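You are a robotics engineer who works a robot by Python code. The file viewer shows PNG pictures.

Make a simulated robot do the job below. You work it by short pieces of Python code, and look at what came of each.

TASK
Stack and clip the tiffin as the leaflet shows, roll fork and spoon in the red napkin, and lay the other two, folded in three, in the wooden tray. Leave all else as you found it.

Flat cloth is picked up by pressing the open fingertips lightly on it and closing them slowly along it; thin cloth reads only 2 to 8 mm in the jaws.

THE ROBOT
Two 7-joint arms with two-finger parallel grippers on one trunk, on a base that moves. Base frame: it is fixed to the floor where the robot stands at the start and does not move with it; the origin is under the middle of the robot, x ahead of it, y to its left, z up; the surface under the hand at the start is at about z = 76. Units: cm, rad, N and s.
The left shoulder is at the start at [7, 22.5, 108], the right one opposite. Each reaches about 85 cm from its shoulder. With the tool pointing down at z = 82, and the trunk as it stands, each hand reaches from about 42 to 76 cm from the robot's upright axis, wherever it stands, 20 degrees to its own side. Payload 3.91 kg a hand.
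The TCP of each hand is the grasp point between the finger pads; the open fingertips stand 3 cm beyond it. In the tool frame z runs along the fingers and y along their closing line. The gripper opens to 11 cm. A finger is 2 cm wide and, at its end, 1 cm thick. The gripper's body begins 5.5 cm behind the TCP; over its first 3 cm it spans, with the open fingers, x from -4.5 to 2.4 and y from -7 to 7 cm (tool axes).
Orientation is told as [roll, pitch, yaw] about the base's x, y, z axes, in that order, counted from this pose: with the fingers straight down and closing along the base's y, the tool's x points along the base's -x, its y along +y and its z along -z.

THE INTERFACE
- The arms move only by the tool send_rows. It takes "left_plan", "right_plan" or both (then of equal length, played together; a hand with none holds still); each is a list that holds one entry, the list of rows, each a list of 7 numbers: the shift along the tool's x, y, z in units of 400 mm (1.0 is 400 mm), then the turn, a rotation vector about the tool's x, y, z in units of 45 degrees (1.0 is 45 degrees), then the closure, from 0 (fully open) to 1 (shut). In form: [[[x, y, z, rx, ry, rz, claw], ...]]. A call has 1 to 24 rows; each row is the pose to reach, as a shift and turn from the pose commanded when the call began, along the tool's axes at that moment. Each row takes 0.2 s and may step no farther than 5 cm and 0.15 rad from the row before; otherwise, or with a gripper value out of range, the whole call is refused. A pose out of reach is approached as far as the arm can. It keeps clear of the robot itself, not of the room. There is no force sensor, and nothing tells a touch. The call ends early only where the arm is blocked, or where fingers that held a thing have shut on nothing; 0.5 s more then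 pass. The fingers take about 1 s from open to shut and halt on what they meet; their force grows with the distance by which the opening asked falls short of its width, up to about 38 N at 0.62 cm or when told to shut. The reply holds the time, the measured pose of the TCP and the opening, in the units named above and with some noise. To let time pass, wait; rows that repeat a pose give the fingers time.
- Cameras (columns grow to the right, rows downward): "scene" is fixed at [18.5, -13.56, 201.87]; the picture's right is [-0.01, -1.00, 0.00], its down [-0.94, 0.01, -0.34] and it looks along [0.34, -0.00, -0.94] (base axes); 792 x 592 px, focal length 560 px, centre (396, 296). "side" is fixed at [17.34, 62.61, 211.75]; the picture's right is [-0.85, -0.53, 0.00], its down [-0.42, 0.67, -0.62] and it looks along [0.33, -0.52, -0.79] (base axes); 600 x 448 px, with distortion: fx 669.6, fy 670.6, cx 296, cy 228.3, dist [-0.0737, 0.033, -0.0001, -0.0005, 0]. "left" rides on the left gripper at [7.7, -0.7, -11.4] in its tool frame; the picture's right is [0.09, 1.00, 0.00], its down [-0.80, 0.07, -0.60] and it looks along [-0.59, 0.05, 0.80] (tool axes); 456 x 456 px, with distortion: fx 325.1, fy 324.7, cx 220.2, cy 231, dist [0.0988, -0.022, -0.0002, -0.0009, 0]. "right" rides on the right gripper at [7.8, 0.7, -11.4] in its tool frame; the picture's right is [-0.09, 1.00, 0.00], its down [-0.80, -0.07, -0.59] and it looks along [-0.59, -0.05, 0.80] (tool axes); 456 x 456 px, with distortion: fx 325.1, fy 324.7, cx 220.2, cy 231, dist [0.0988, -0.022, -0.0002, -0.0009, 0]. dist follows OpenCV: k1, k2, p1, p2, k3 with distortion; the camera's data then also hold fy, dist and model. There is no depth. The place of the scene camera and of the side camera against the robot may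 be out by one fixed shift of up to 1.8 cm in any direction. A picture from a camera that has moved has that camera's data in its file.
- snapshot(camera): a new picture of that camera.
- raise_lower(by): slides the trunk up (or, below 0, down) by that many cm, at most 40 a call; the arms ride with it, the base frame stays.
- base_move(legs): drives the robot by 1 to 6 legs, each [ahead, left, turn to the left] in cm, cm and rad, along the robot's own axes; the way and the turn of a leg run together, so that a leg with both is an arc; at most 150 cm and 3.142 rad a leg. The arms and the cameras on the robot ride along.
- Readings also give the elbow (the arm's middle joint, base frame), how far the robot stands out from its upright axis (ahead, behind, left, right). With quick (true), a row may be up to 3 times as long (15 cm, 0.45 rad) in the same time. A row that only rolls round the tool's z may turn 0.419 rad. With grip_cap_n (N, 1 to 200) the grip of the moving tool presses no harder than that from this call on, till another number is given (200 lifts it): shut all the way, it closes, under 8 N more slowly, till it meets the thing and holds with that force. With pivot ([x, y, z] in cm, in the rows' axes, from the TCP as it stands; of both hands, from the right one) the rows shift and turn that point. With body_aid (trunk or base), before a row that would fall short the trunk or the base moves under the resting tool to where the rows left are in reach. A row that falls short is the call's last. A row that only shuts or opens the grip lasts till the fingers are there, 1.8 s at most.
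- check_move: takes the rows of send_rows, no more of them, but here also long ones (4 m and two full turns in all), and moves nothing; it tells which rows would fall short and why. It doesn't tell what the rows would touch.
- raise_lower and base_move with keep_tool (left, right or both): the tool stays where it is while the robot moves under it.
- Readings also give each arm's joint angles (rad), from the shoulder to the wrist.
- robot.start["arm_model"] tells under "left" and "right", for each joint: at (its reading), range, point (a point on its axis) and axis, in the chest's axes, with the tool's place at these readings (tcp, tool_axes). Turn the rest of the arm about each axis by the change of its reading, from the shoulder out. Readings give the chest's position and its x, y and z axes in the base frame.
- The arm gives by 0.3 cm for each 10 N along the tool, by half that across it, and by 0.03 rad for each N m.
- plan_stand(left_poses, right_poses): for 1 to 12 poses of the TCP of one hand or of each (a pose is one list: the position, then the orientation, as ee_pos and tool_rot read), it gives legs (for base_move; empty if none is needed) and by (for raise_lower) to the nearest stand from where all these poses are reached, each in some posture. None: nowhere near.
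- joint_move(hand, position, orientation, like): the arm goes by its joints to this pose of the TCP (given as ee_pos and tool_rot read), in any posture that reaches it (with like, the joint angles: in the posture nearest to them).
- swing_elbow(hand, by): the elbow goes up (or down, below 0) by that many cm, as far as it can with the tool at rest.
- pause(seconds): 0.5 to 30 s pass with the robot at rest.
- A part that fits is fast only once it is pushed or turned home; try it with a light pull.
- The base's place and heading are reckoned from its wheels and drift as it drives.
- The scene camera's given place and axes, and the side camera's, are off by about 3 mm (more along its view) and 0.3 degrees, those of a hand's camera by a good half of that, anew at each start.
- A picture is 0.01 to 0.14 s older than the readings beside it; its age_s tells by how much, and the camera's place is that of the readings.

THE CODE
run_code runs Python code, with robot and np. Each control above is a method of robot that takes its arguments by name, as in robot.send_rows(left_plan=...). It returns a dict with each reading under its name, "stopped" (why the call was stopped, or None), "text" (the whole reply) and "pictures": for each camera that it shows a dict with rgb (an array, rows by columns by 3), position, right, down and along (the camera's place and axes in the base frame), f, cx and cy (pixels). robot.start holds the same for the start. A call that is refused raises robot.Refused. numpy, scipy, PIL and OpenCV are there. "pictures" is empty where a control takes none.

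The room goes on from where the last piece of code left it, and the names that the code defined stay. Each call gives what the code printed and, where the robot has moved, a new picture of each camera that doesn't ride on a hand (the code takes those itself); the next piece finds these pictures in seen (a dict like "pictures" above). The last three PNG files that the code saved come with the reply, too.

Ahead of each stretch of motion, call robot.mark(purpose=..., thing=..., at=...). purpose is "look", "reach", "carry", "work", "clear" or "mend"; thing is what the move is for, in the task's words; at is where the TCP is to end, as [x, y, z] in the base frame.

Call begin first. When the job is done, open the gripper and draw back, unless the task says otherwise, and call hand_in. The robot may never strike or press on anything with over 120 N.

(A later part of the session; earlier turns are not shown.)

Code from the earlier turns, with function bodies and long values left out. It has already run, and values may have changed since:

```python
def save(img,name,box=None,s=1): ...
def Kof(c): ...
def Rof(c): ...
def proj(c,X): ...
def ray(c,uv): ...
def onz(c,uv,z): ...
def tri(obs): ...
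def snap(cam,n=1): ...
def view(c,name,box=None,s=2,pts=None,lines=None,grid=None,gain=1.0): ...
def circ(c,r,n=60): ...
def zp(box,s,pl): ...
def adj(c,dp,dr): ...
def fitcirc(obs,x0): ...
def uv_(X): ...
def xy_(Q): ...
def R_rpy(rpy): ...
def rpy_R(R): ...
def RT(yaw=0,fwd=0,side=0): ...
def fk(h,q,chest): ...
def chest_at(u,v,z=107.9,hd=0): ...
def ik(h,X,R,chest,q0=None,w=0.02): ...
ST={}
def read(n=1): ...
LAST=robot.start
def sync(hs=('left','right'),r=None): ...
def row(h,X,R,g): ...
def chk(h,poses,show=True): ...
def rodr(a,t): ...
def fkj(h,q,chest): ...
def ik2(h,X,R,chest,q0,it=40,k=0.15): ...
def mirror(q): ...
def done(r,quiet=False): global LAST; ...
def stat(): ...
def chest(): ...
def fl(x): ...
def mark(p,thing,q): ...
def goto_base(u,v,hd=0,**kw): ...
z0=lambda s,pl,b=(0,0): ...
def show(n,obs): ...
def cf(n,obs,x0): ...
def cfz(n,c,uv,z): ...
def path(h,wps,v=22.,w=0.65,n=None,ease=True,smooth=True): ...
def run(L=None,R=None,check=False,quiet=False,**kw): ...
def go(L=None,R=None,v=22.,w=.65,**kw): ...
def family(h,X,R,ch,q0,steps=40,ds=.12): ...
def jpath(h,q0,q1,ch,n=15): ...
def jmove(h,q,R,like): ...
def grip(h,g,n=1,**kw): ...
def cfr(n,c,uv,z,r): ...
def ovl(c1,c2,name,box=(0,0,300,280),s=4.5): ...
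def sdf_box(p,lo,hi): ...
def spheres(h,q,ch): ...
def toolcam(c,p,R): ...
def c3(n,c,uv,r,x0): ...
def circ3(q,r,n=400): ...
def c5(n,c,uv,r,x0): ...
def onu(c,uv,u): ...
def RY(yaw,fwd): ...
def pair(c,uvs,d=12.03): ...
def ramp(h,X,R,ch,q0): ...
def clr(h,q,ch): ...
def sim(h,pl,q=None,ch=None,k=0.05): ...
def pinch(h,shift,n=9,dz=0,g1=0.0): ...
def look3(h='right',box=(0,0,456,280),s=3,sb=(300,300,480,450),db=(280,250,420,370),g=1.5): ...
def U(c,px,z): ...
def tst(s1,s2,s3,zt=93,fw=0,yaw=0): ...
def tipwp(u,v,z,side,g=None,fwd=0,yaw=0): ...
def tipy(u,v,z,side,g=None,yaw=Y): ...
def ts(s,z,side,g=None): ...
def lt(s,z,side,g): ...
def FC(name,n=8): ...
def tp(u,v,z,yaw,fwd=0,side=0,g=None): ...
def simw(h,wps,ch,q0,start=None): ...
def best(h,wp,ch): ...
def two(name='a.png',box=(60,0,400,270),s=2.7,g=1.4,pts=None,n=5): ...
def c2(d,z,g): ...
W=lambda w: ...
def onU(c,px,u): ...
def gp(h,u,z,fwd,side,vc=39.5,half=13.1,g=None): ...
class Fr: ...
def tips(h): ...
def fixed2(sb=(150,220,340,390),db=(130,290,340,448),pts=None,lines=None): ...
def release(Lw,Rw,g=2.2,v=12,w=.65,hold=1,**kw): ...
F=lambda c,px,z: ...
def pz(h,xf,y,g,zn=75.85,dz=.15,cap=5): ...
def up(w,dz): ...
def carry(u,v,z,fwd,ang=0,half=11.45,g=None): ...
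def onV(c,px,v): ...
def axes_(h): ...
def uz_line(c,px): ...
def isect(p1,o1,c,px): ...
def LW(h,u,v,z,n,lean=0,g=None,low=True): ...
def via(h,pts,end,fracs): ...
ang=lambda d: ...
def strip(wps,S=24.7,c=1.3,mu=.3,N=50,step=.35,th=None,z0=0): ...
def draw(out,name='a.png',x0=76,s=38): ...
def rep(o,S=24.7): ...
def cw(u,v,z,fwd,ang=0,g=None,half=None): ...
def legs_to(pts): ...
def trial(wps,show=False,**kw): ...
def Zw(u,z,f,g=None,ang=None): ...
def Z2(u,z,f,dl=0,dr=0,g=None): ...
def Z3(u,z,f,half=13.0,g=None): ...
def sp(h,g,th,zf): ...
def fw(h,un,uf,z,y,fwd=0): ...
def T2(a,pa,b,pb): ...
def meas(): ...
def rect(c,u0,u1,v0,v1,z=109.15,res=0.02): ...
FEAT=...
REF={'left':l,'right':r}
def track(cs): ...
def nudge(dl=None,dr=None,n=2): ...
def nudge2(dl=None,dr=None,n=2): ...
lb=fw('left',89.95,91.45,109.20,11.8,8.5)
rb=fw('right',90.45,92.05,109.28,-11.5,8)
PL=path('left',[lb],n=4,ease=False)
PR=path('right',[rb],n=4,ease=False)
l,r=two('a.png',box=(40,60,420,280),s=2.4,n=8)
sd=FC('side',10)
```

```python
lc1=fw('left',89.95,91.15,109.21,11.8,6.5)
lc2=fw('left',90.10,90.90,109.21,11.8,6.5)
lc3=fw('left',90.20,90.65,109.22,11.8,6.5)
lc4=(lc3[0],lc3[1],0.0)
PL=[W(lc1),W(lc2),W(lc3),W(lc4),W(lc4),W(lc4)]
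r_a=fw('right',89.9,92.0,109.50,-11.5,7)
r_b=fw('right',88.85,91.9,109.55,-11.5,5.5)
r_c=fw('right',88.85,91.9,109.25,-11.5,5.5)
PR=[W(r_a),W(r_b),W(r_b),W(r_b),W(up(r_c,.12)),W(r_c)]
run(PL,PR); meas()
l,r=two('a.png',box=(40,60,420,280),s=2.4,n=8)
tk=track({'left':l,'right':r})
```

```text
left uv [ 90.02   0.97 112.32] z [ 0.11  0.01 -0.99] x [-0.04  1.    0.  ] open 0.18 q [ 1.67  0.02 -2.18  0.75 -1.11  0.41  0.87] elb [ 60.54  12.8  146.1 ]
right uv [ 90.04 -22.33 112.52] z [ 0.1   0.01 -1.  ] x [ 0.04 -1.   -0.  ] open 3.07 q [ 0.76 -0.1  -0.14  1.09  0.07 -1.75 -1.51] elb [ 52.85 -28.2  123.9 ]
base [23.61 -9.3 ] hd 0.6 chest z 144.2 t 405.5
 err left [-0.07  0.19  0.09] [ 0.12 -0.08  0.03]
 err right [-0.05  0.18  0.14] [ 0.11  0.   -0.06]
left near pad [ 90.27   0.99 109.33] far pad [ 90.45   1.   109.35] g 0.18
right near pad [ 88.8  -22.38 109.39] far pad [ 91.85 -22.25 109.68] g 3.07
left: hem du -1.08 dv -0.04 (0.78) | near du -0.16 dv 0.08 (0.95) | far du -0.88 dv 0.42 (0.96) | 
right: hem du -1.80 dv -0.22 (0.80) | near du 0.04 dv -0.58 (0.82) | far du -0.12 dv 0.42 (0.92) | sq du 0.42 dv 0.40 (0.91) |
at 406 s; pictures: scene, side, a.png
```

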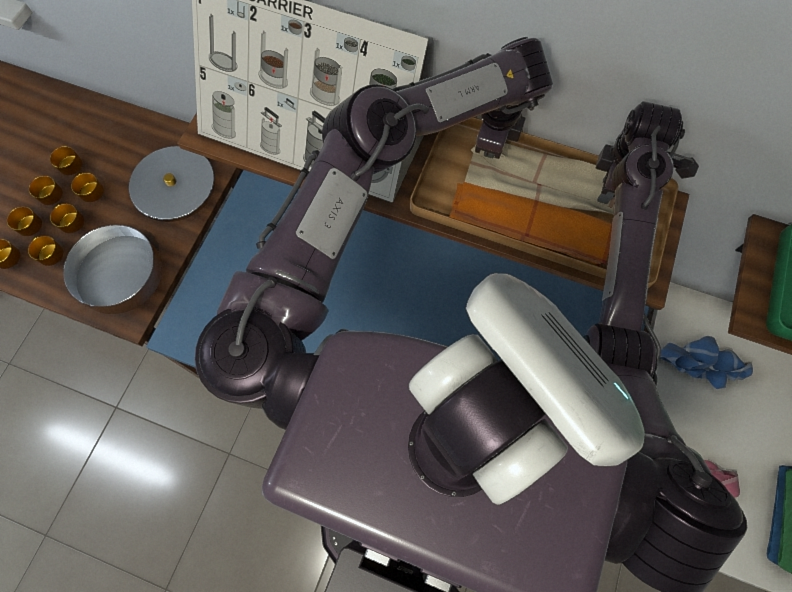

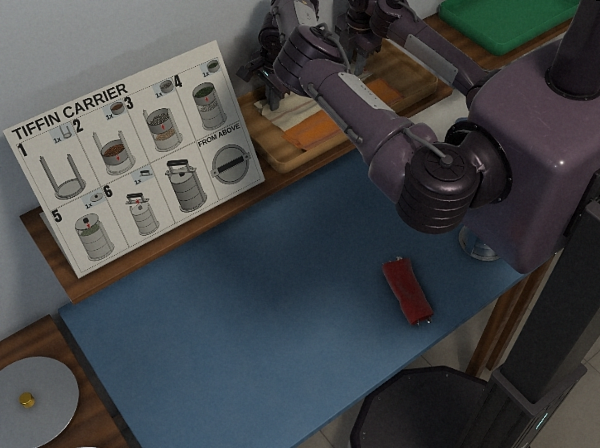

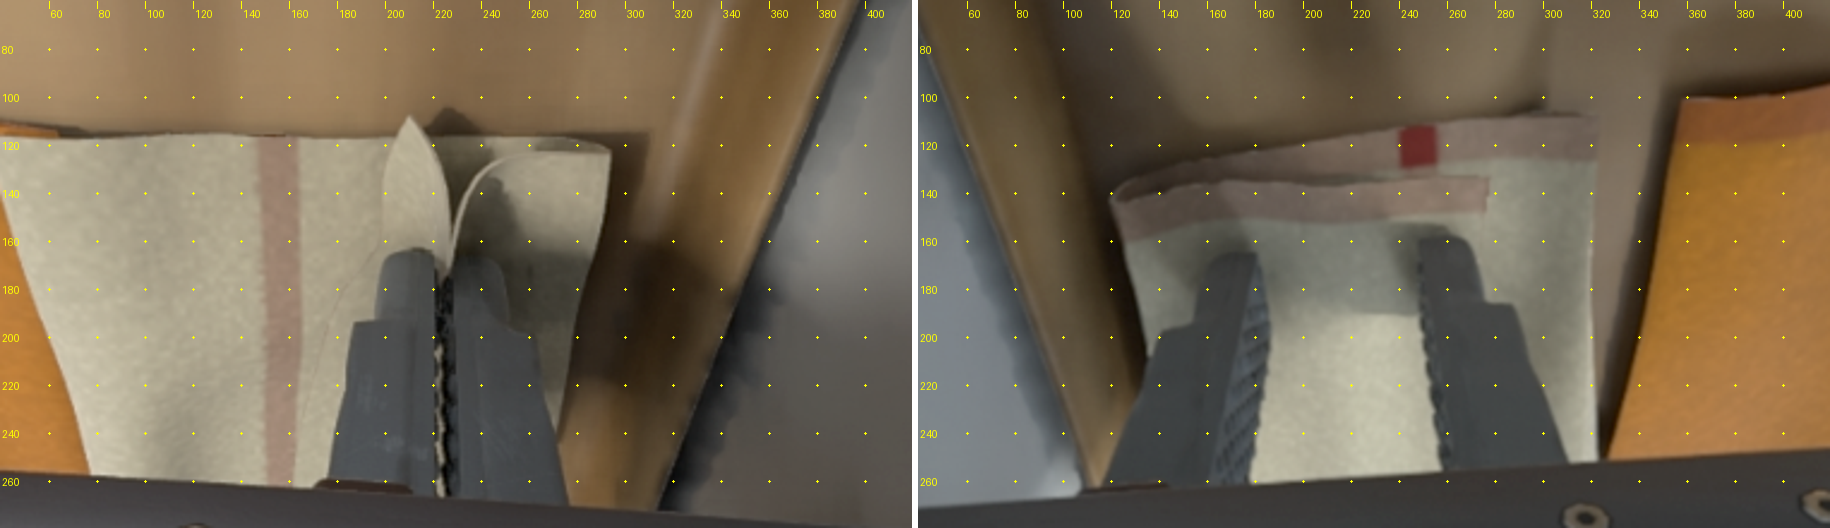

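```python
print(U(r,(277,133),109.2),U(r,(322,108),109.5),U(r,(120,142),109.6),U(r,(248,120),109.1))
FEAT['right']={'hem':tuple(U(r,(277,140),109.2)[0]),'near':tuple(U(r,(322,108),109.5)[0]),'far':tuple(U(r,(120,142),109.6)[0]),'sq':tuple(U(r,(248,116),109.1)[0])}
REF['right']=r
rd0=fw('right',88.85,91.9,109.20,-11.5,5.5)
rd1=fw('right',89.55,91.85,109.20,-11.5,5.5)
PR=[W(rd0)]+[W(fw('right',88.85+.35*i,91.9-.025*i,109.20,-11.5,5.5)) for i in(1,2)]
run(None,PR); meas()
r=snap('right',8); view(r,'a.png',(110,90,340,270),5,gain=1.5,grid=20)
tk=track({'right':r})
```

```text
[[ 87.66 -24.68 109.2 ]] [[ 85.92 -25.8  109.5 ]] [[ 94.93 -24.45 109.6 ]] [[ 88.98 -25.26 109.1 ]]
left uv [ 90.02   0.97 112.32] z [ 0.11  0.01 -0.99] x [-0.04  1.    0.  ] open 0.18 q [ 1.67  0.02 -2.18  0.75 -1.11  0.41  0.87] elb [ 60.54  12.8  146.1 ]
right uv [ 90.35 -22.36 112.39] z [ 0.09  0.01 -1.  ] x [ 0.04 -1.   -0.  ] open 2.07 q [ 0.77 -0.1  -0.13  1.06  0.07 -1.74 -1.51] elb [ 53.08 -28.22 124.2 ]
base [23.61 -9.3 ] hd 0.6 chest z 144.2 t 406.4
 err right [-0.06  0.15  0.09] [ 0.11  0.18 -0.06]
left near pad [ 90.27   0.99 109.33] far pad [ 90.45   1.   109.35] g 0.18
right near pad [ 89.6  -22.39 109.31] far pad [ 91.66 -22.3  109.5 ] g 2.07
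right: hem du 0.72 dv 0.02 (0.86) | near du 0.02 dv 0.00 (0.88) | far du -0.16 dv 0.02 (0.90) | sq du 0.18 dv 0.02 (0.96) |
at 407 s; pictures: scene, side, a.png
```

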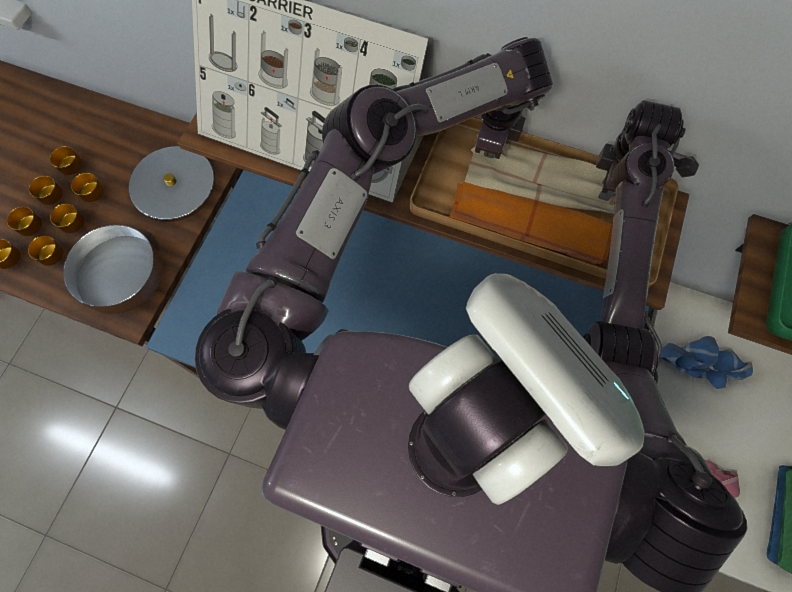

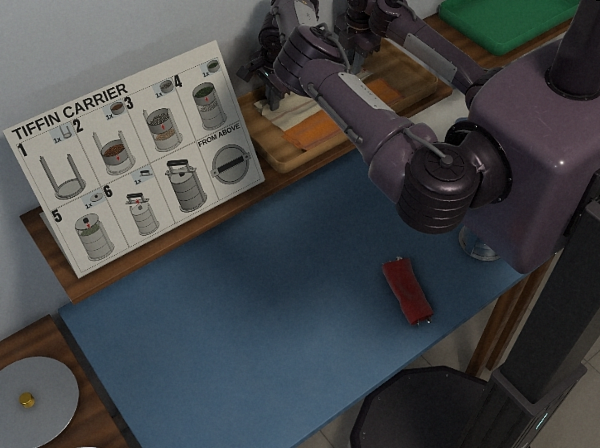

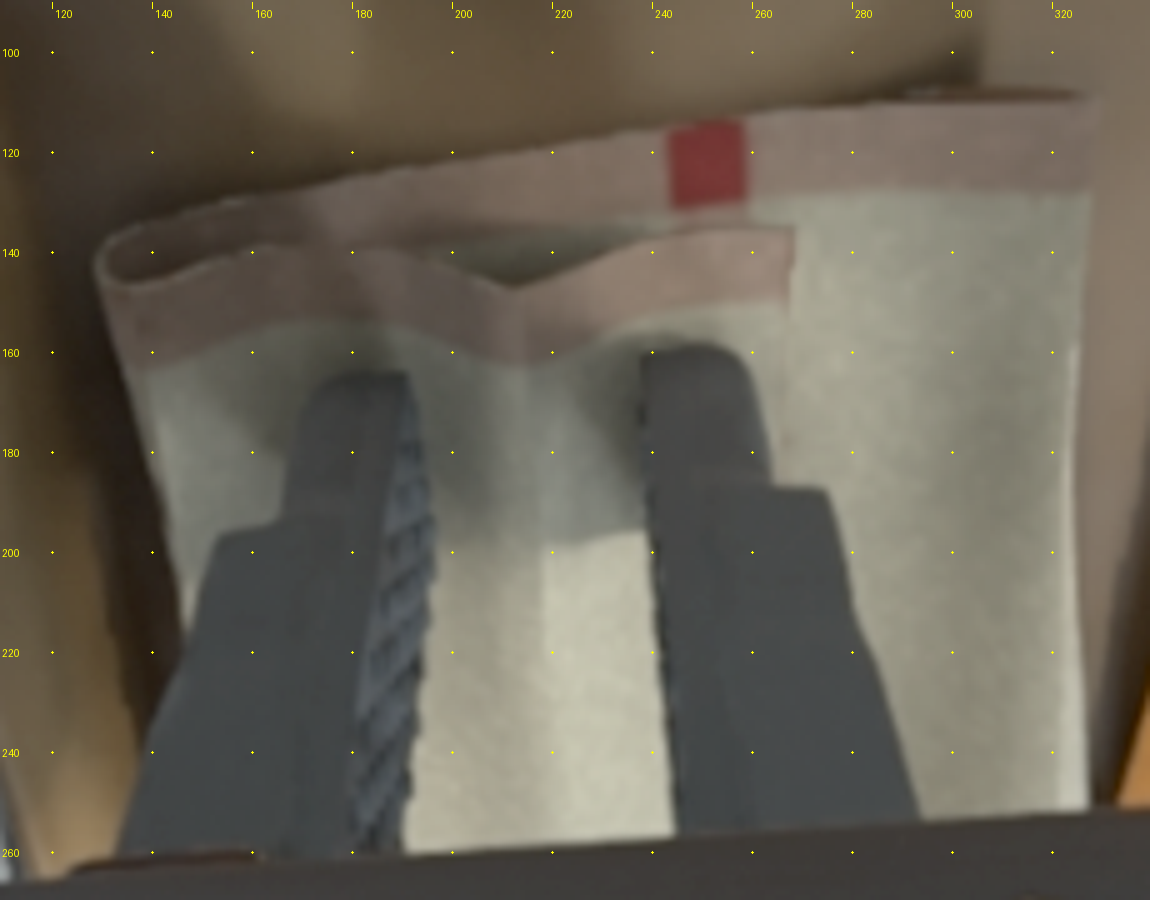

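```python
seq=[(89.9,91.55,109.22),(90.2,91.25,109.24),(90.5,90.95,109.26)]
PR=[W(fw('right',a,b,z,-11.5,5.5)) for a,b,z in seq]
PR+=[(PR[-1][0],PR[-1][1],0.0)]*2
run(None,PR); meas()
l,r=two('a.png',box=(40,60,420,280),s=2.4,n=8)
sc=FC('scene',8); view(sc,'b.png',(440,120,650,260),6,grid=20)
```

```text
left uv [ 90.01   0.97 112.32] z [ 0.11  0.01 -0.99] x [-0.04  1.    0.  ] open 0.18 q [ 1.67  0.02 -2.18  0.75 -1.11  0.41  0.87] elb [ 60.54  12.8  146.1 ]
right uv [ 90.4  -22.33 112.37] z [ 0.09  0.01 -1.  ] x [ 0.04 -1.   -0.  ] open 0.19 q [ 0.77 -0.1  -0.13  1.06  0.07 -1.74 -1.51] elb [ 53.08 -28.22 124.2 ]
base [23.61 -9.3 ] hd 0.6 chest z 144.2 t 409.4
 err right [-0.04  0.18  0.1 ] [ 0.11  0.12 -0.06]
left near pad [ 90.26   0.99 109.33] far pad [ 90.44   0.99 109.35] g 0.18
right near pad [ 90.59 -22.32 109.37] far pad [ 90.78 -22.31 109.39] g 0.19
at 409 s; pictures: scene, side, a.png, b.png
```

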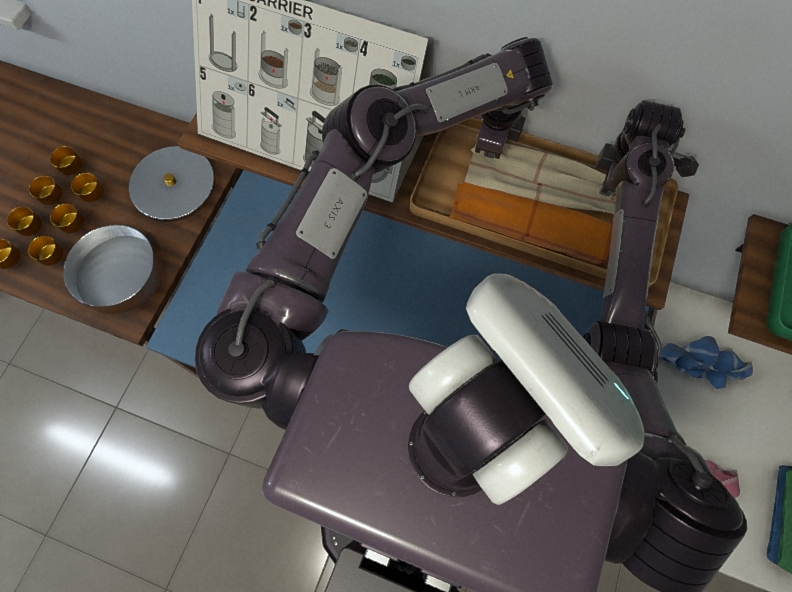

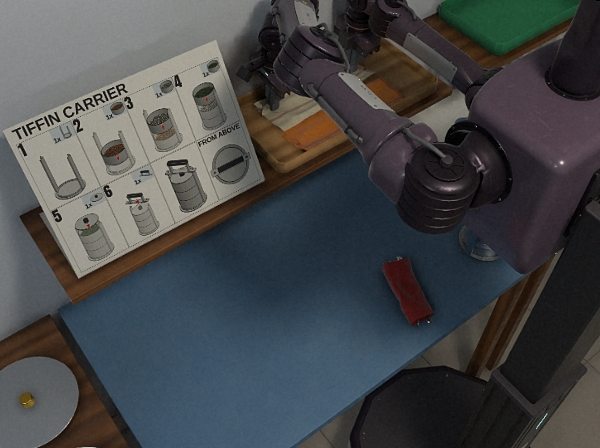

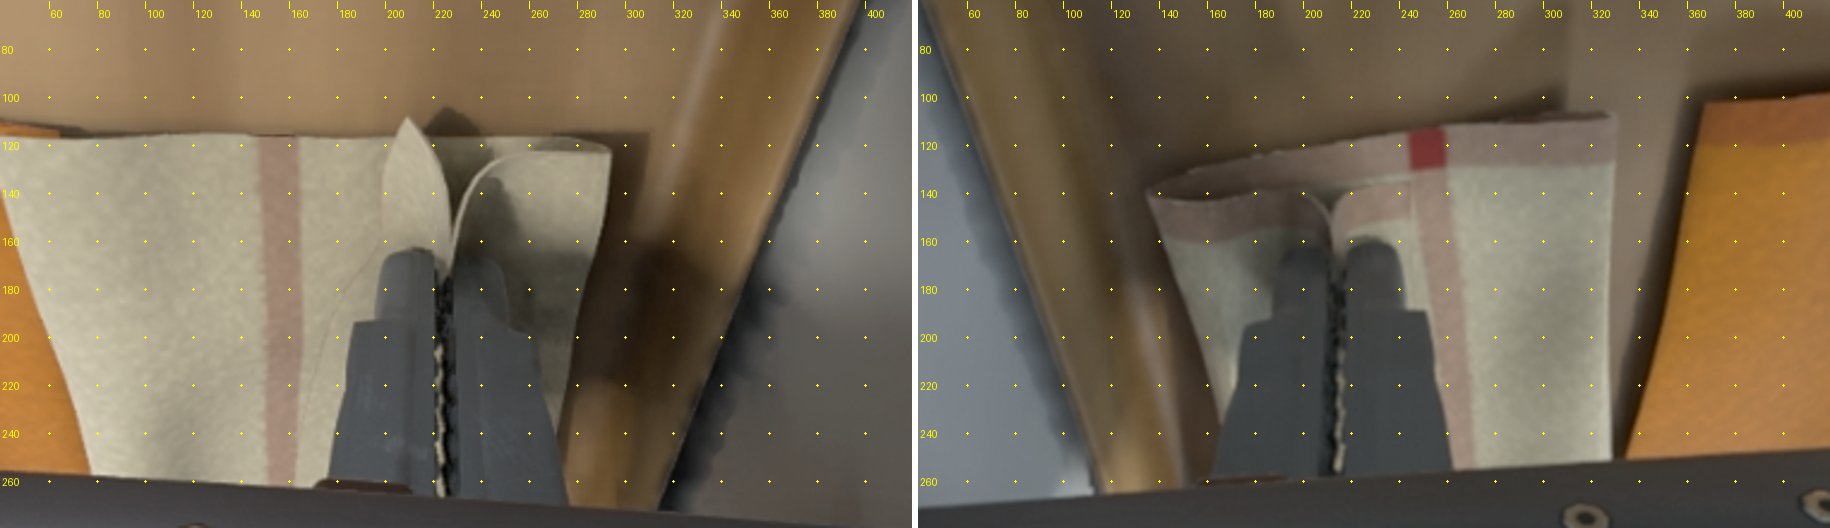

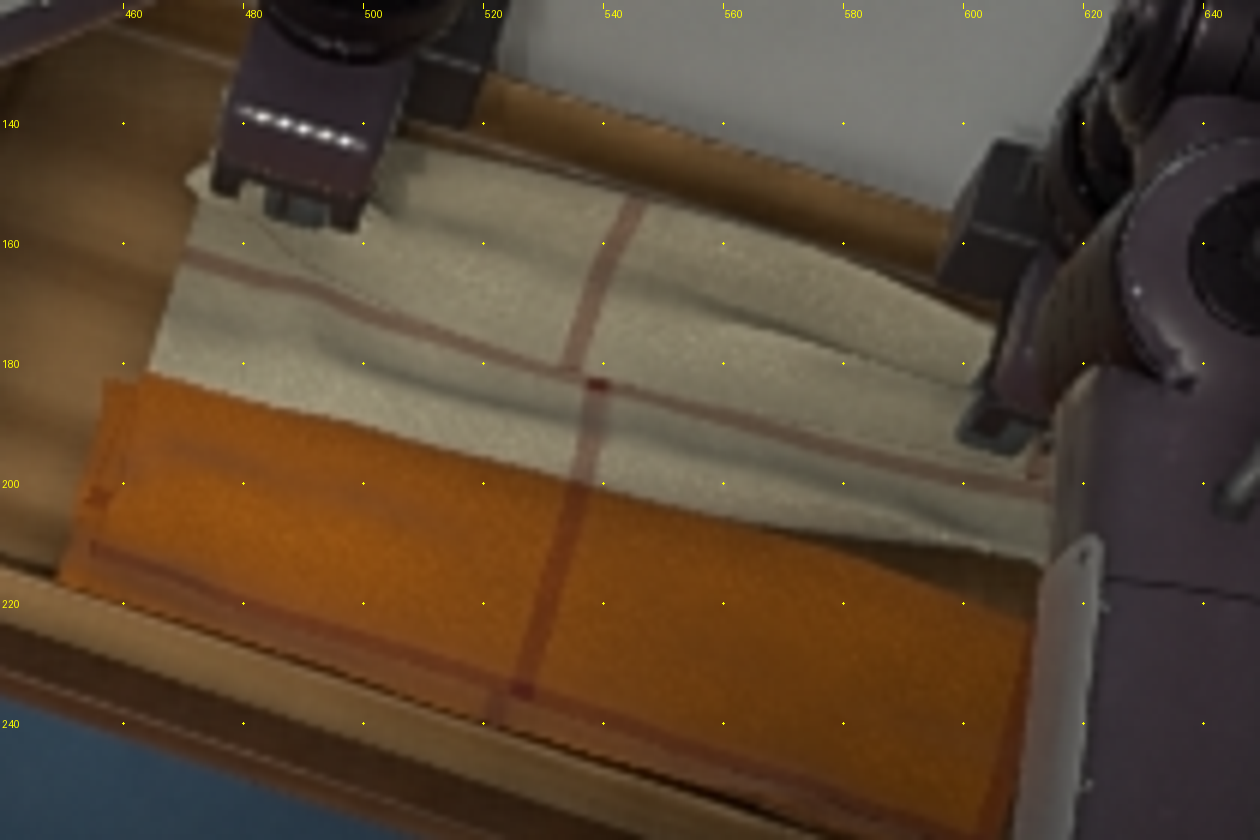

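```python
print('L',U(l,(155,117),109.1),U(l,(293,122),109.6),U(l,(198,160),109.2),U(l,(40,190),109.7),U(l,(272,116),108.8))
print('R',U(r,(252,120),109.1),U(r,(135,139),109.6),U(r,(245,160),109.2),U(r,(330,108),109.5),U(r,(329,240),109.5))
def pw(h,u,z,y,f): 
    w=fw(h,u,u,z,y,f); return (w[0],w[1],0.0)
L=[pw('left',89.9,110.7,11.7,5.5),pw('left',88.6,111.4,11.45,3),pw('left',87.0,110.5,11.25,0)]
R_=[pw('right',90.5,110.3,-11.65,4.5),pw('right',89.9,110.8,-12.0,2.5),pw('right',89.0,110.4,-12.3,0)]
mark('work','cream napkin',L[-1][0])
go(L,R_,v=4); meas()
l,r=two('a.png',box=(40,60,420,280),s=2.4,n=8)
sc=FC('scene',8); view(sc,'b.png',(440,120,650,260),6,grid=20)
sd=FC('side',10); view(sd,'c.png',(240,30,400,160),7,grid=20)
```

```text
L [[ 87.2    3.87 109.1 ]] [[ 93.19   4.39 109.6 ]] [[ 89.2    2.11 109.2 ]] [[ 82.24   0.24 109.7 ]] [[ 92.44   4.33 108.8 ]]
R [[ 89.16 -25.3  109.1 ]] [[ 94.49 -24.65 109.6 ]] [[ 89.46 -23.46 109.2 ]] [[ 85.99 -25.83 109.5 ]] [[ 84.96 -18.93 109.5 ]]
left uv [ 86.94   0.47 113.56] z [ 0.  0. -1.] x [-0.04  1.    0.  ] open 0.18 q [ 1.71  0.04 -2.15  0.81 -1.22  0.49  0.85] elb [ 60.44  13.08 147.1 ]
right uv [ 88.99 -23.09 113.55] z [-0. -0. -1.] x [ 0.04 -1.    0.  ] open 0.19 q [ 0.79 -0.09 -0.12  1.06  0.06 -1.85 -1.51] elb [ 53.56 -28.37 124.7 ]
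base [23.61 -9.3 ] hd 0.6 chest z 144.2 t 411.2
 err left [-0.06  0.22  0.06] [ 0.01 -0.11  0.03]
 err right [-0.01  0.21  0.15] [-0.23  0.1   0.05]
left near pad [ 86.86   0.47 110.56] far pad [ 87.04   0.48 110.56] g 0.18
right near pad [ 88.89 -23.11 110.55] far pad [ 89.08 -23.1  110.55] g 0.19
at 411 s; pictures: scene, side, a.png, b.png, c.png
```

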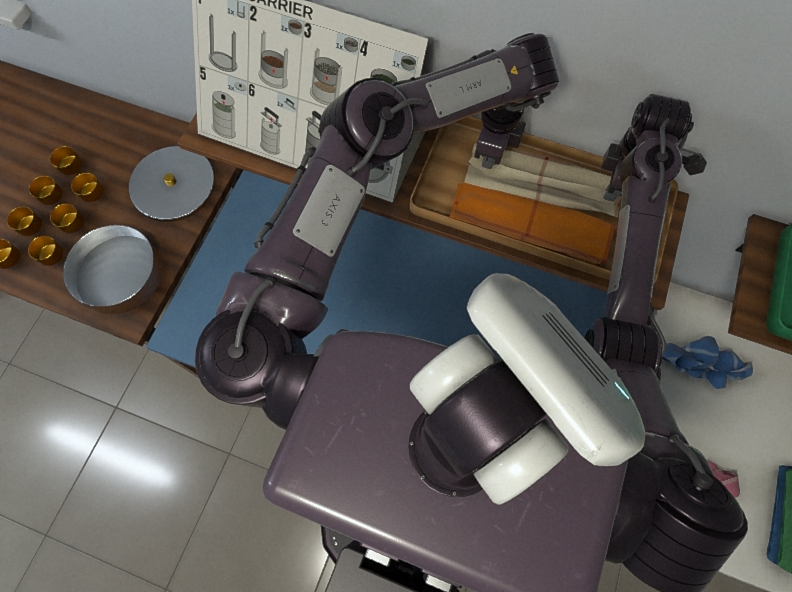

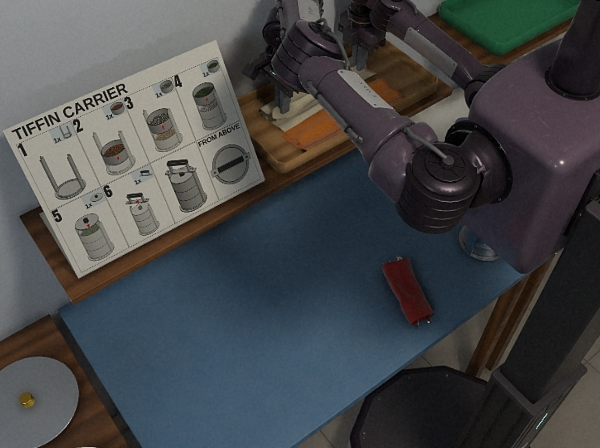

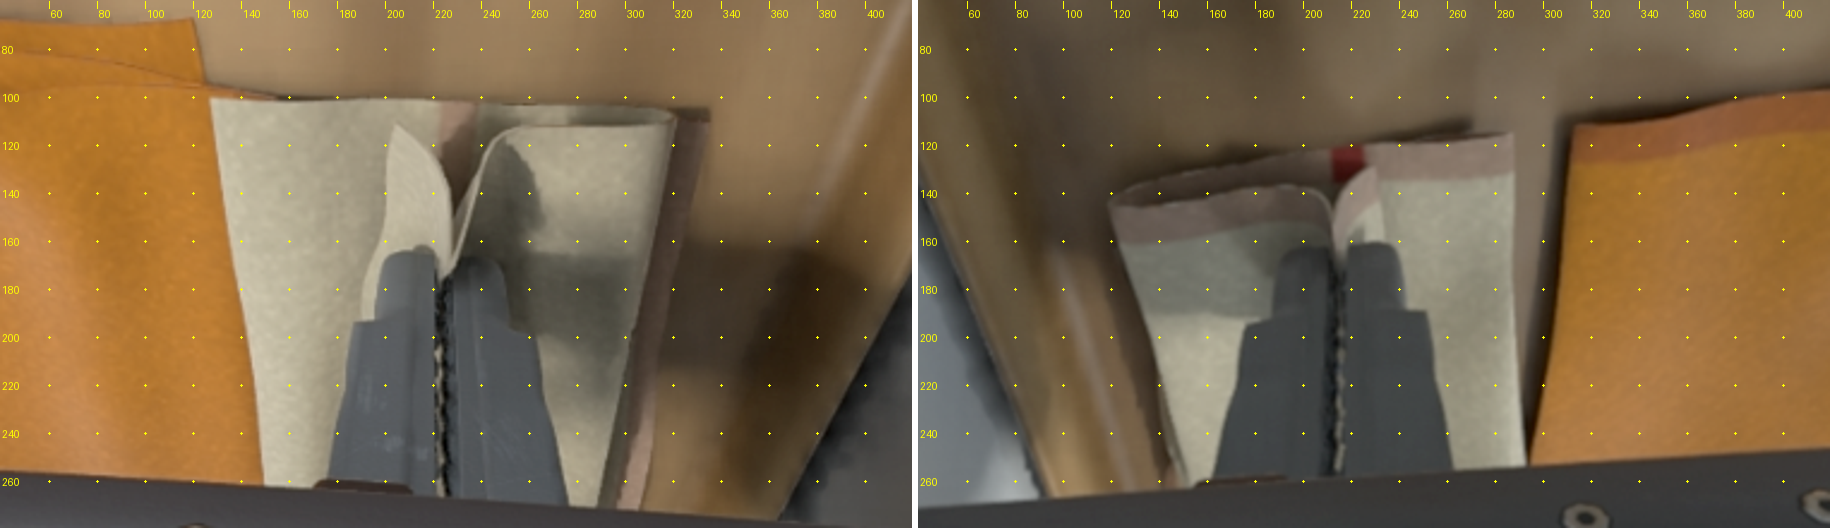

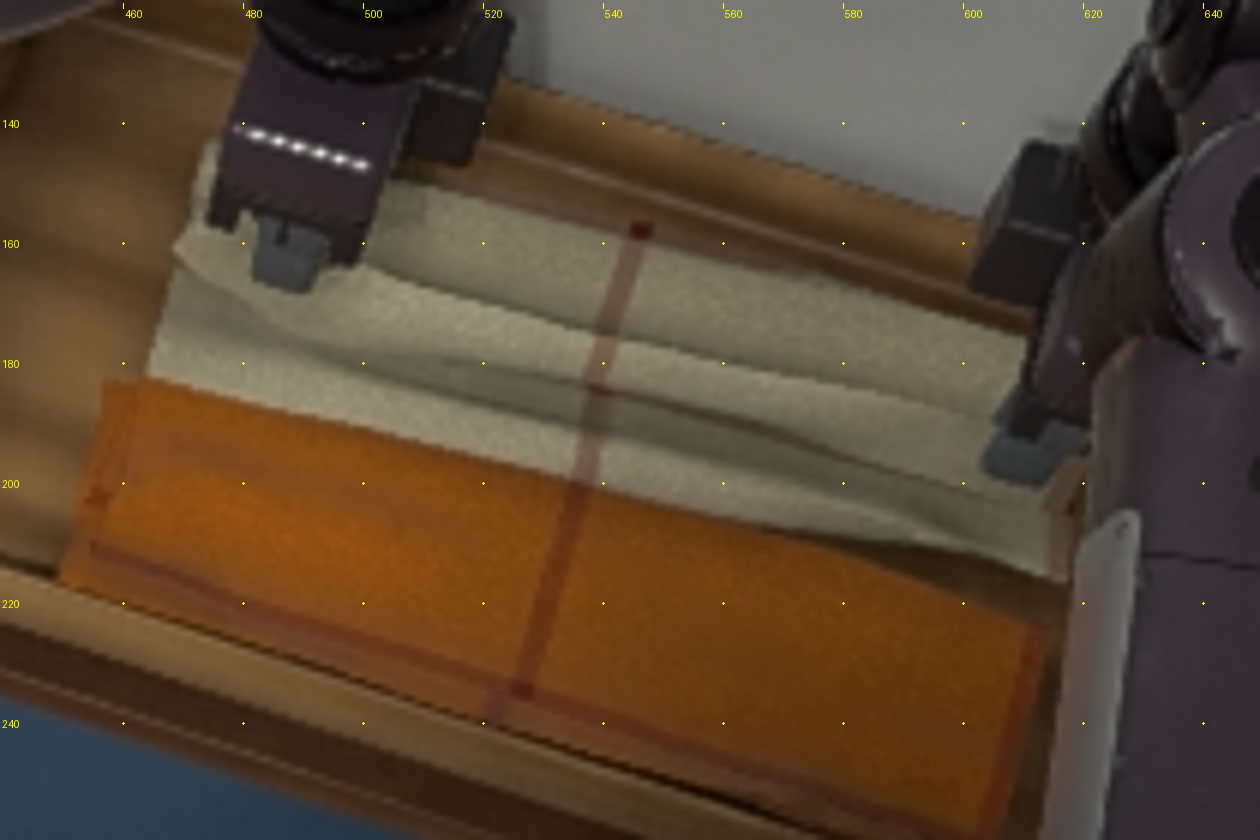

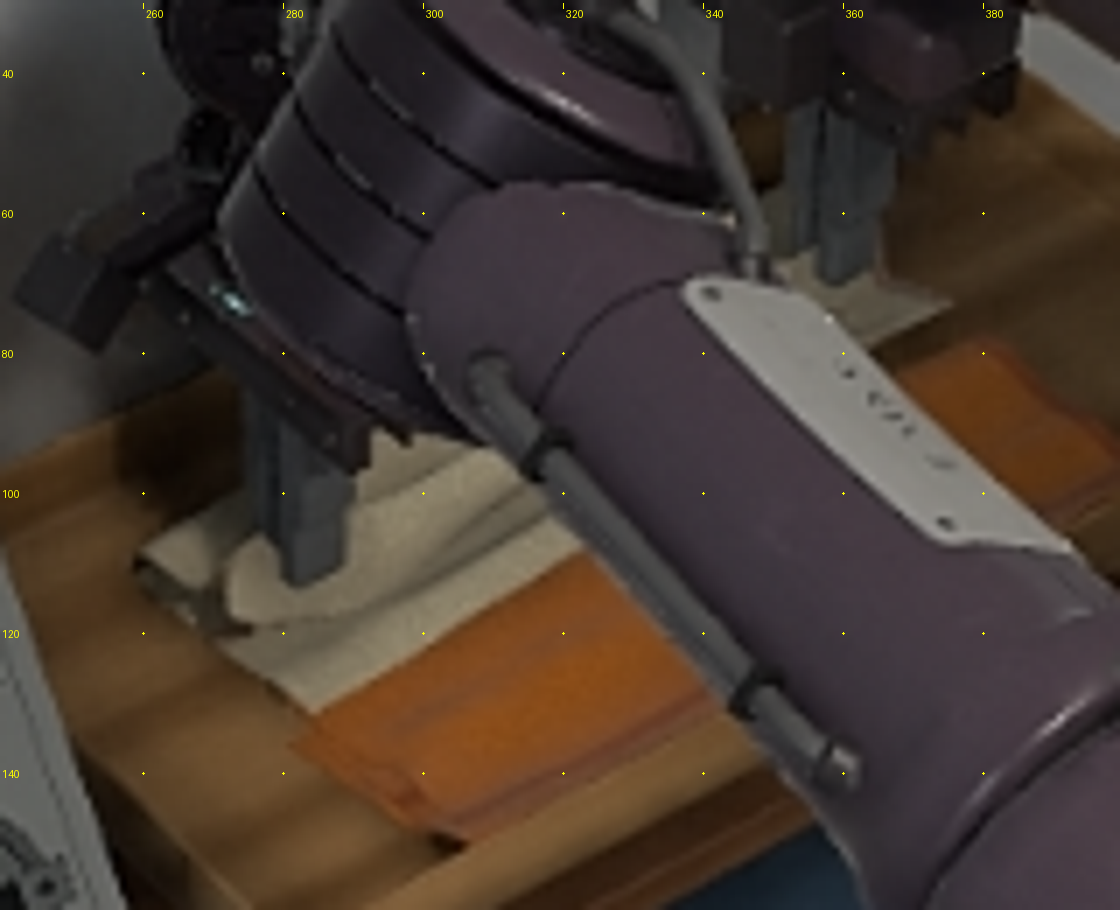

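```python
L=[pw('left',85.8,110.7,11.25,0),pw('left',86.3,110.15,11.25,0),pw('left',87.2,109.45,11.25,0)]
R_=[pw('right',87.9,110.6,-12.3,0),pw('right',88.45,110.1,-12.3,0),pw('right',89.35,109.45,-12.3,0)]
go(L,R_,v=3.2); meas()
l,r=two('a.png',box=(40,60,420,280),s=2.4,n=8)
sc=FC('scene',8); view(sc,'b.png',(440,120,650,260),6,grid=20)
sd=FC('side',10); view(sd,'c.png',(240,30,400,160),7,grid=20)
```

```text
left uv [ 87.2    0.46 112.51] z [ 0. -0. -1.] x [-0.04  1.   -0.  ] open 0.18 q [ 1.68  0.02 -2.16  0.76 -1.21  0.49  0.84] elb [ 60.52  12.57 146.3 ]
right uv [ 89.32 -23.11 112.55] z [ 0. -0. -1.] x [ 0.05 -1.    0.  ] open 0.19 q [ 0.8  -0.09 -0.12  1.02  0.05 -1.82 -1.51] elb [ 53.65 -28.32 124.8 ]
base [23.61 -9.3 ] hd 0.6 chest z 144.2 t 412.9
 err left [0.   0.21 0.06] [-0.11 -0.18  0.03]
 err right [-0.03  0.19  0.1 ] [-0.23 -0.01  0.17]
left near pad [ 87.12   0.45 109.51] far pad [ 87.3    0.46 109.51] g 0.18
right near pad [ 89.23 -23.13 109.55] far pad [ 89.42 -23.12 109.55] g 0.19
at 413 s; pictures: scene, side, a.png, b.png, c.png
```

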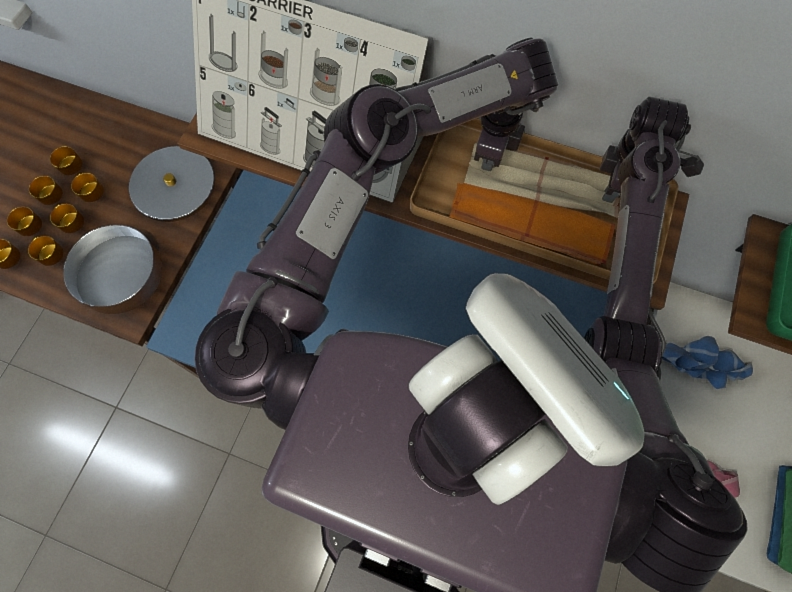

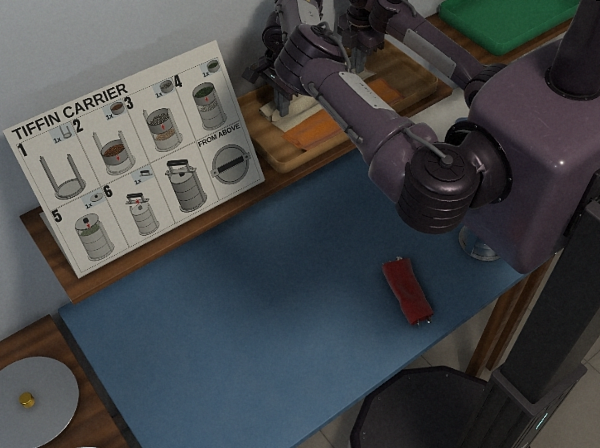

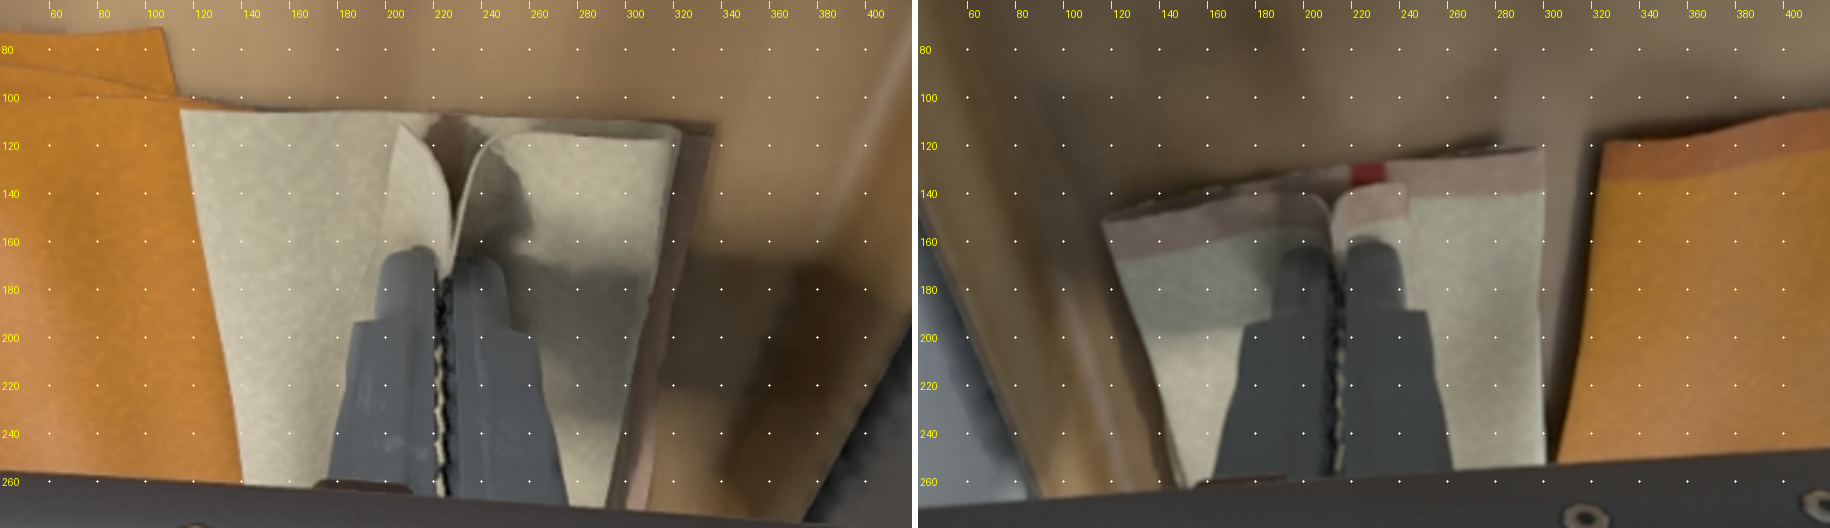

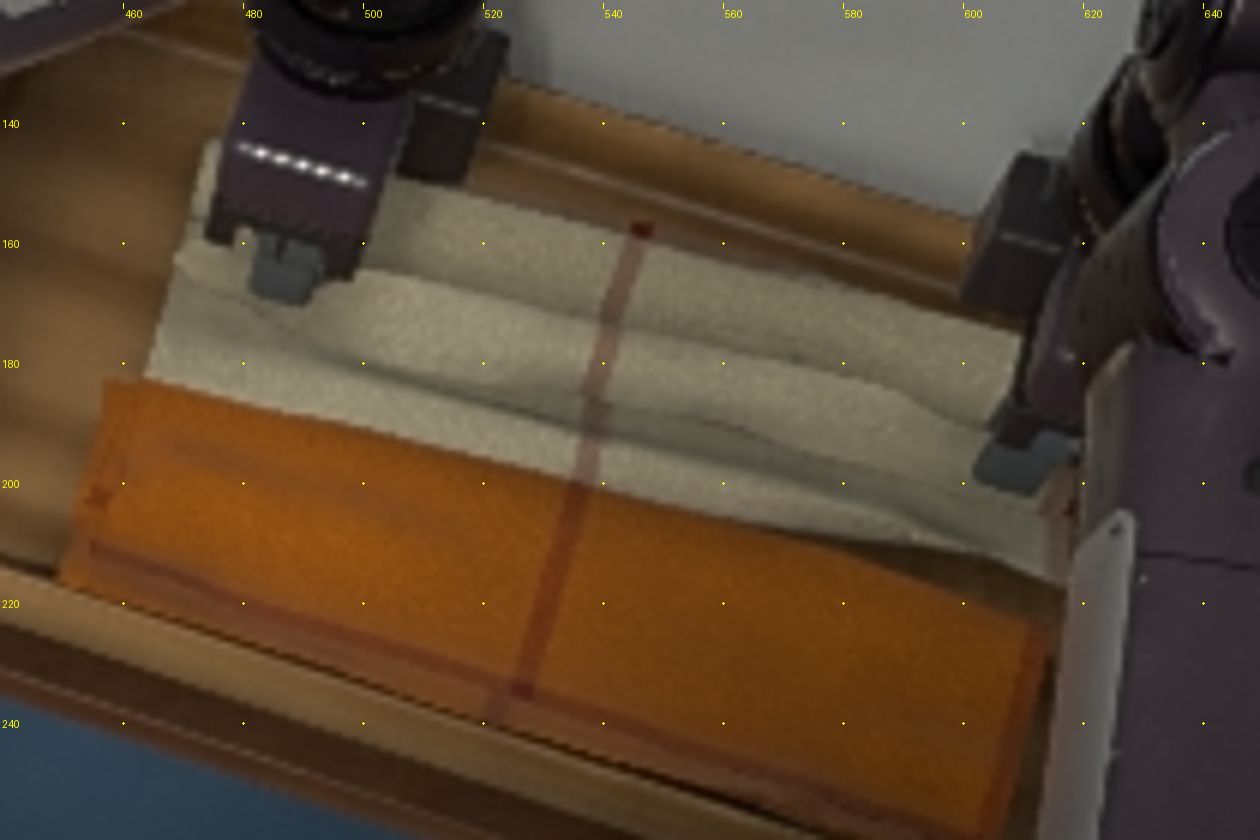

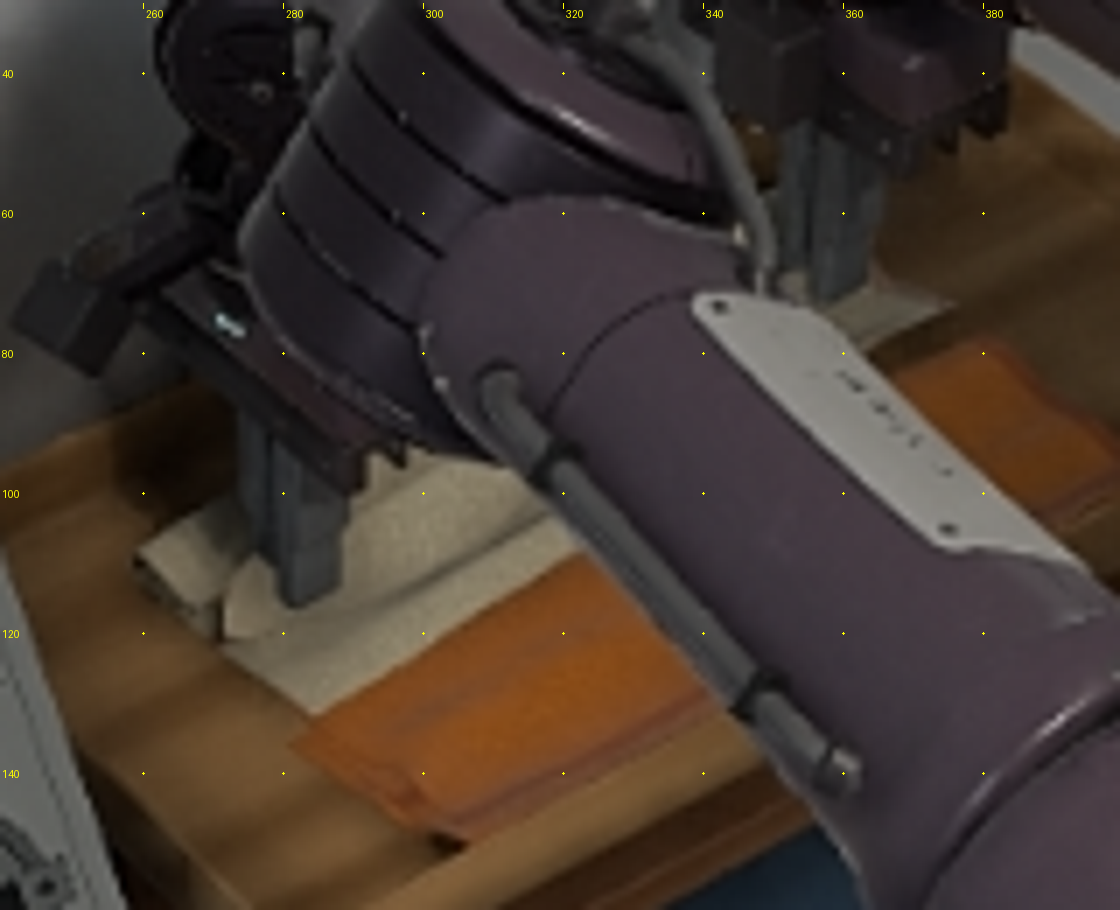

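```python
sc=FC('scene',24)
def enh(c,name,box,s,lo=60,hi=170,grid=10):
    c2=dict(c); c2['rgb']=np.clip((c['rgb'].astype(float)-lo)/(hi-lo)*255,0,255).astype(np.uint8); return view(c2,name,box,s,grid=grid)
enh(sc,'a.png',(455,135,630,225),9)
l=snap('left',10); r=snap('right',10)
view(l,'b.png',(100,90,350,270),5,grid=20)
print('L',U(l,(114,105),109.6),U(l,(322,113),109.4),U(l,(337,111),108.8),U(l,(182,215),109.2))
print('R',U(r,(300,122),109.5),U(r,(116,151),109.5),U(r,(244,160),109.2))
for px in[(510,181),(525,183),(538,186),(560,190),(580,196),(600,202),(540,174),(545,160),(536,200),(580,207)]: print(px,U(sc,px,109.3))
```

```text
L [[ 82.36   3.58 109.6 ]] [[ 91.19   4.37 109.4 ]] [[ 92.03   4.37 108.8 ]] [[ 85.47  -1.86 109.2 ]]
R [[ 85.69 -25.95 109.5 ]] [[ 94.12 -24.95 109.5 ]] [[ 88.13 -24.15 109.2 ]]
(510, 181) [[ 85.92  -4.33 109.3 ]]
(525, 183) [[ 86.52  -7.15 109.3 ]]
(538, 186) [[ 86.77  -9.67 109.3 ]]
(560, 190) [[ 87.41 -13.84 109.3 ]]
(580, 196) [[ 87.49 -17.74 109.3 ]]
(600, 202) [[ 87.57 -21.6  109.3 ]]
(540, 174) [[ 89.47  -9.31 109.3 ]]
(545, 160) [[ 92.88  -9.36 109.3 ]]
(536, 200) [[ 83.68 -10.14 109.3 ]]
(580, 207) [[ 85.18 -18.32 109.3 ]]
at 413 s; pictures: a.png, b.png
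```

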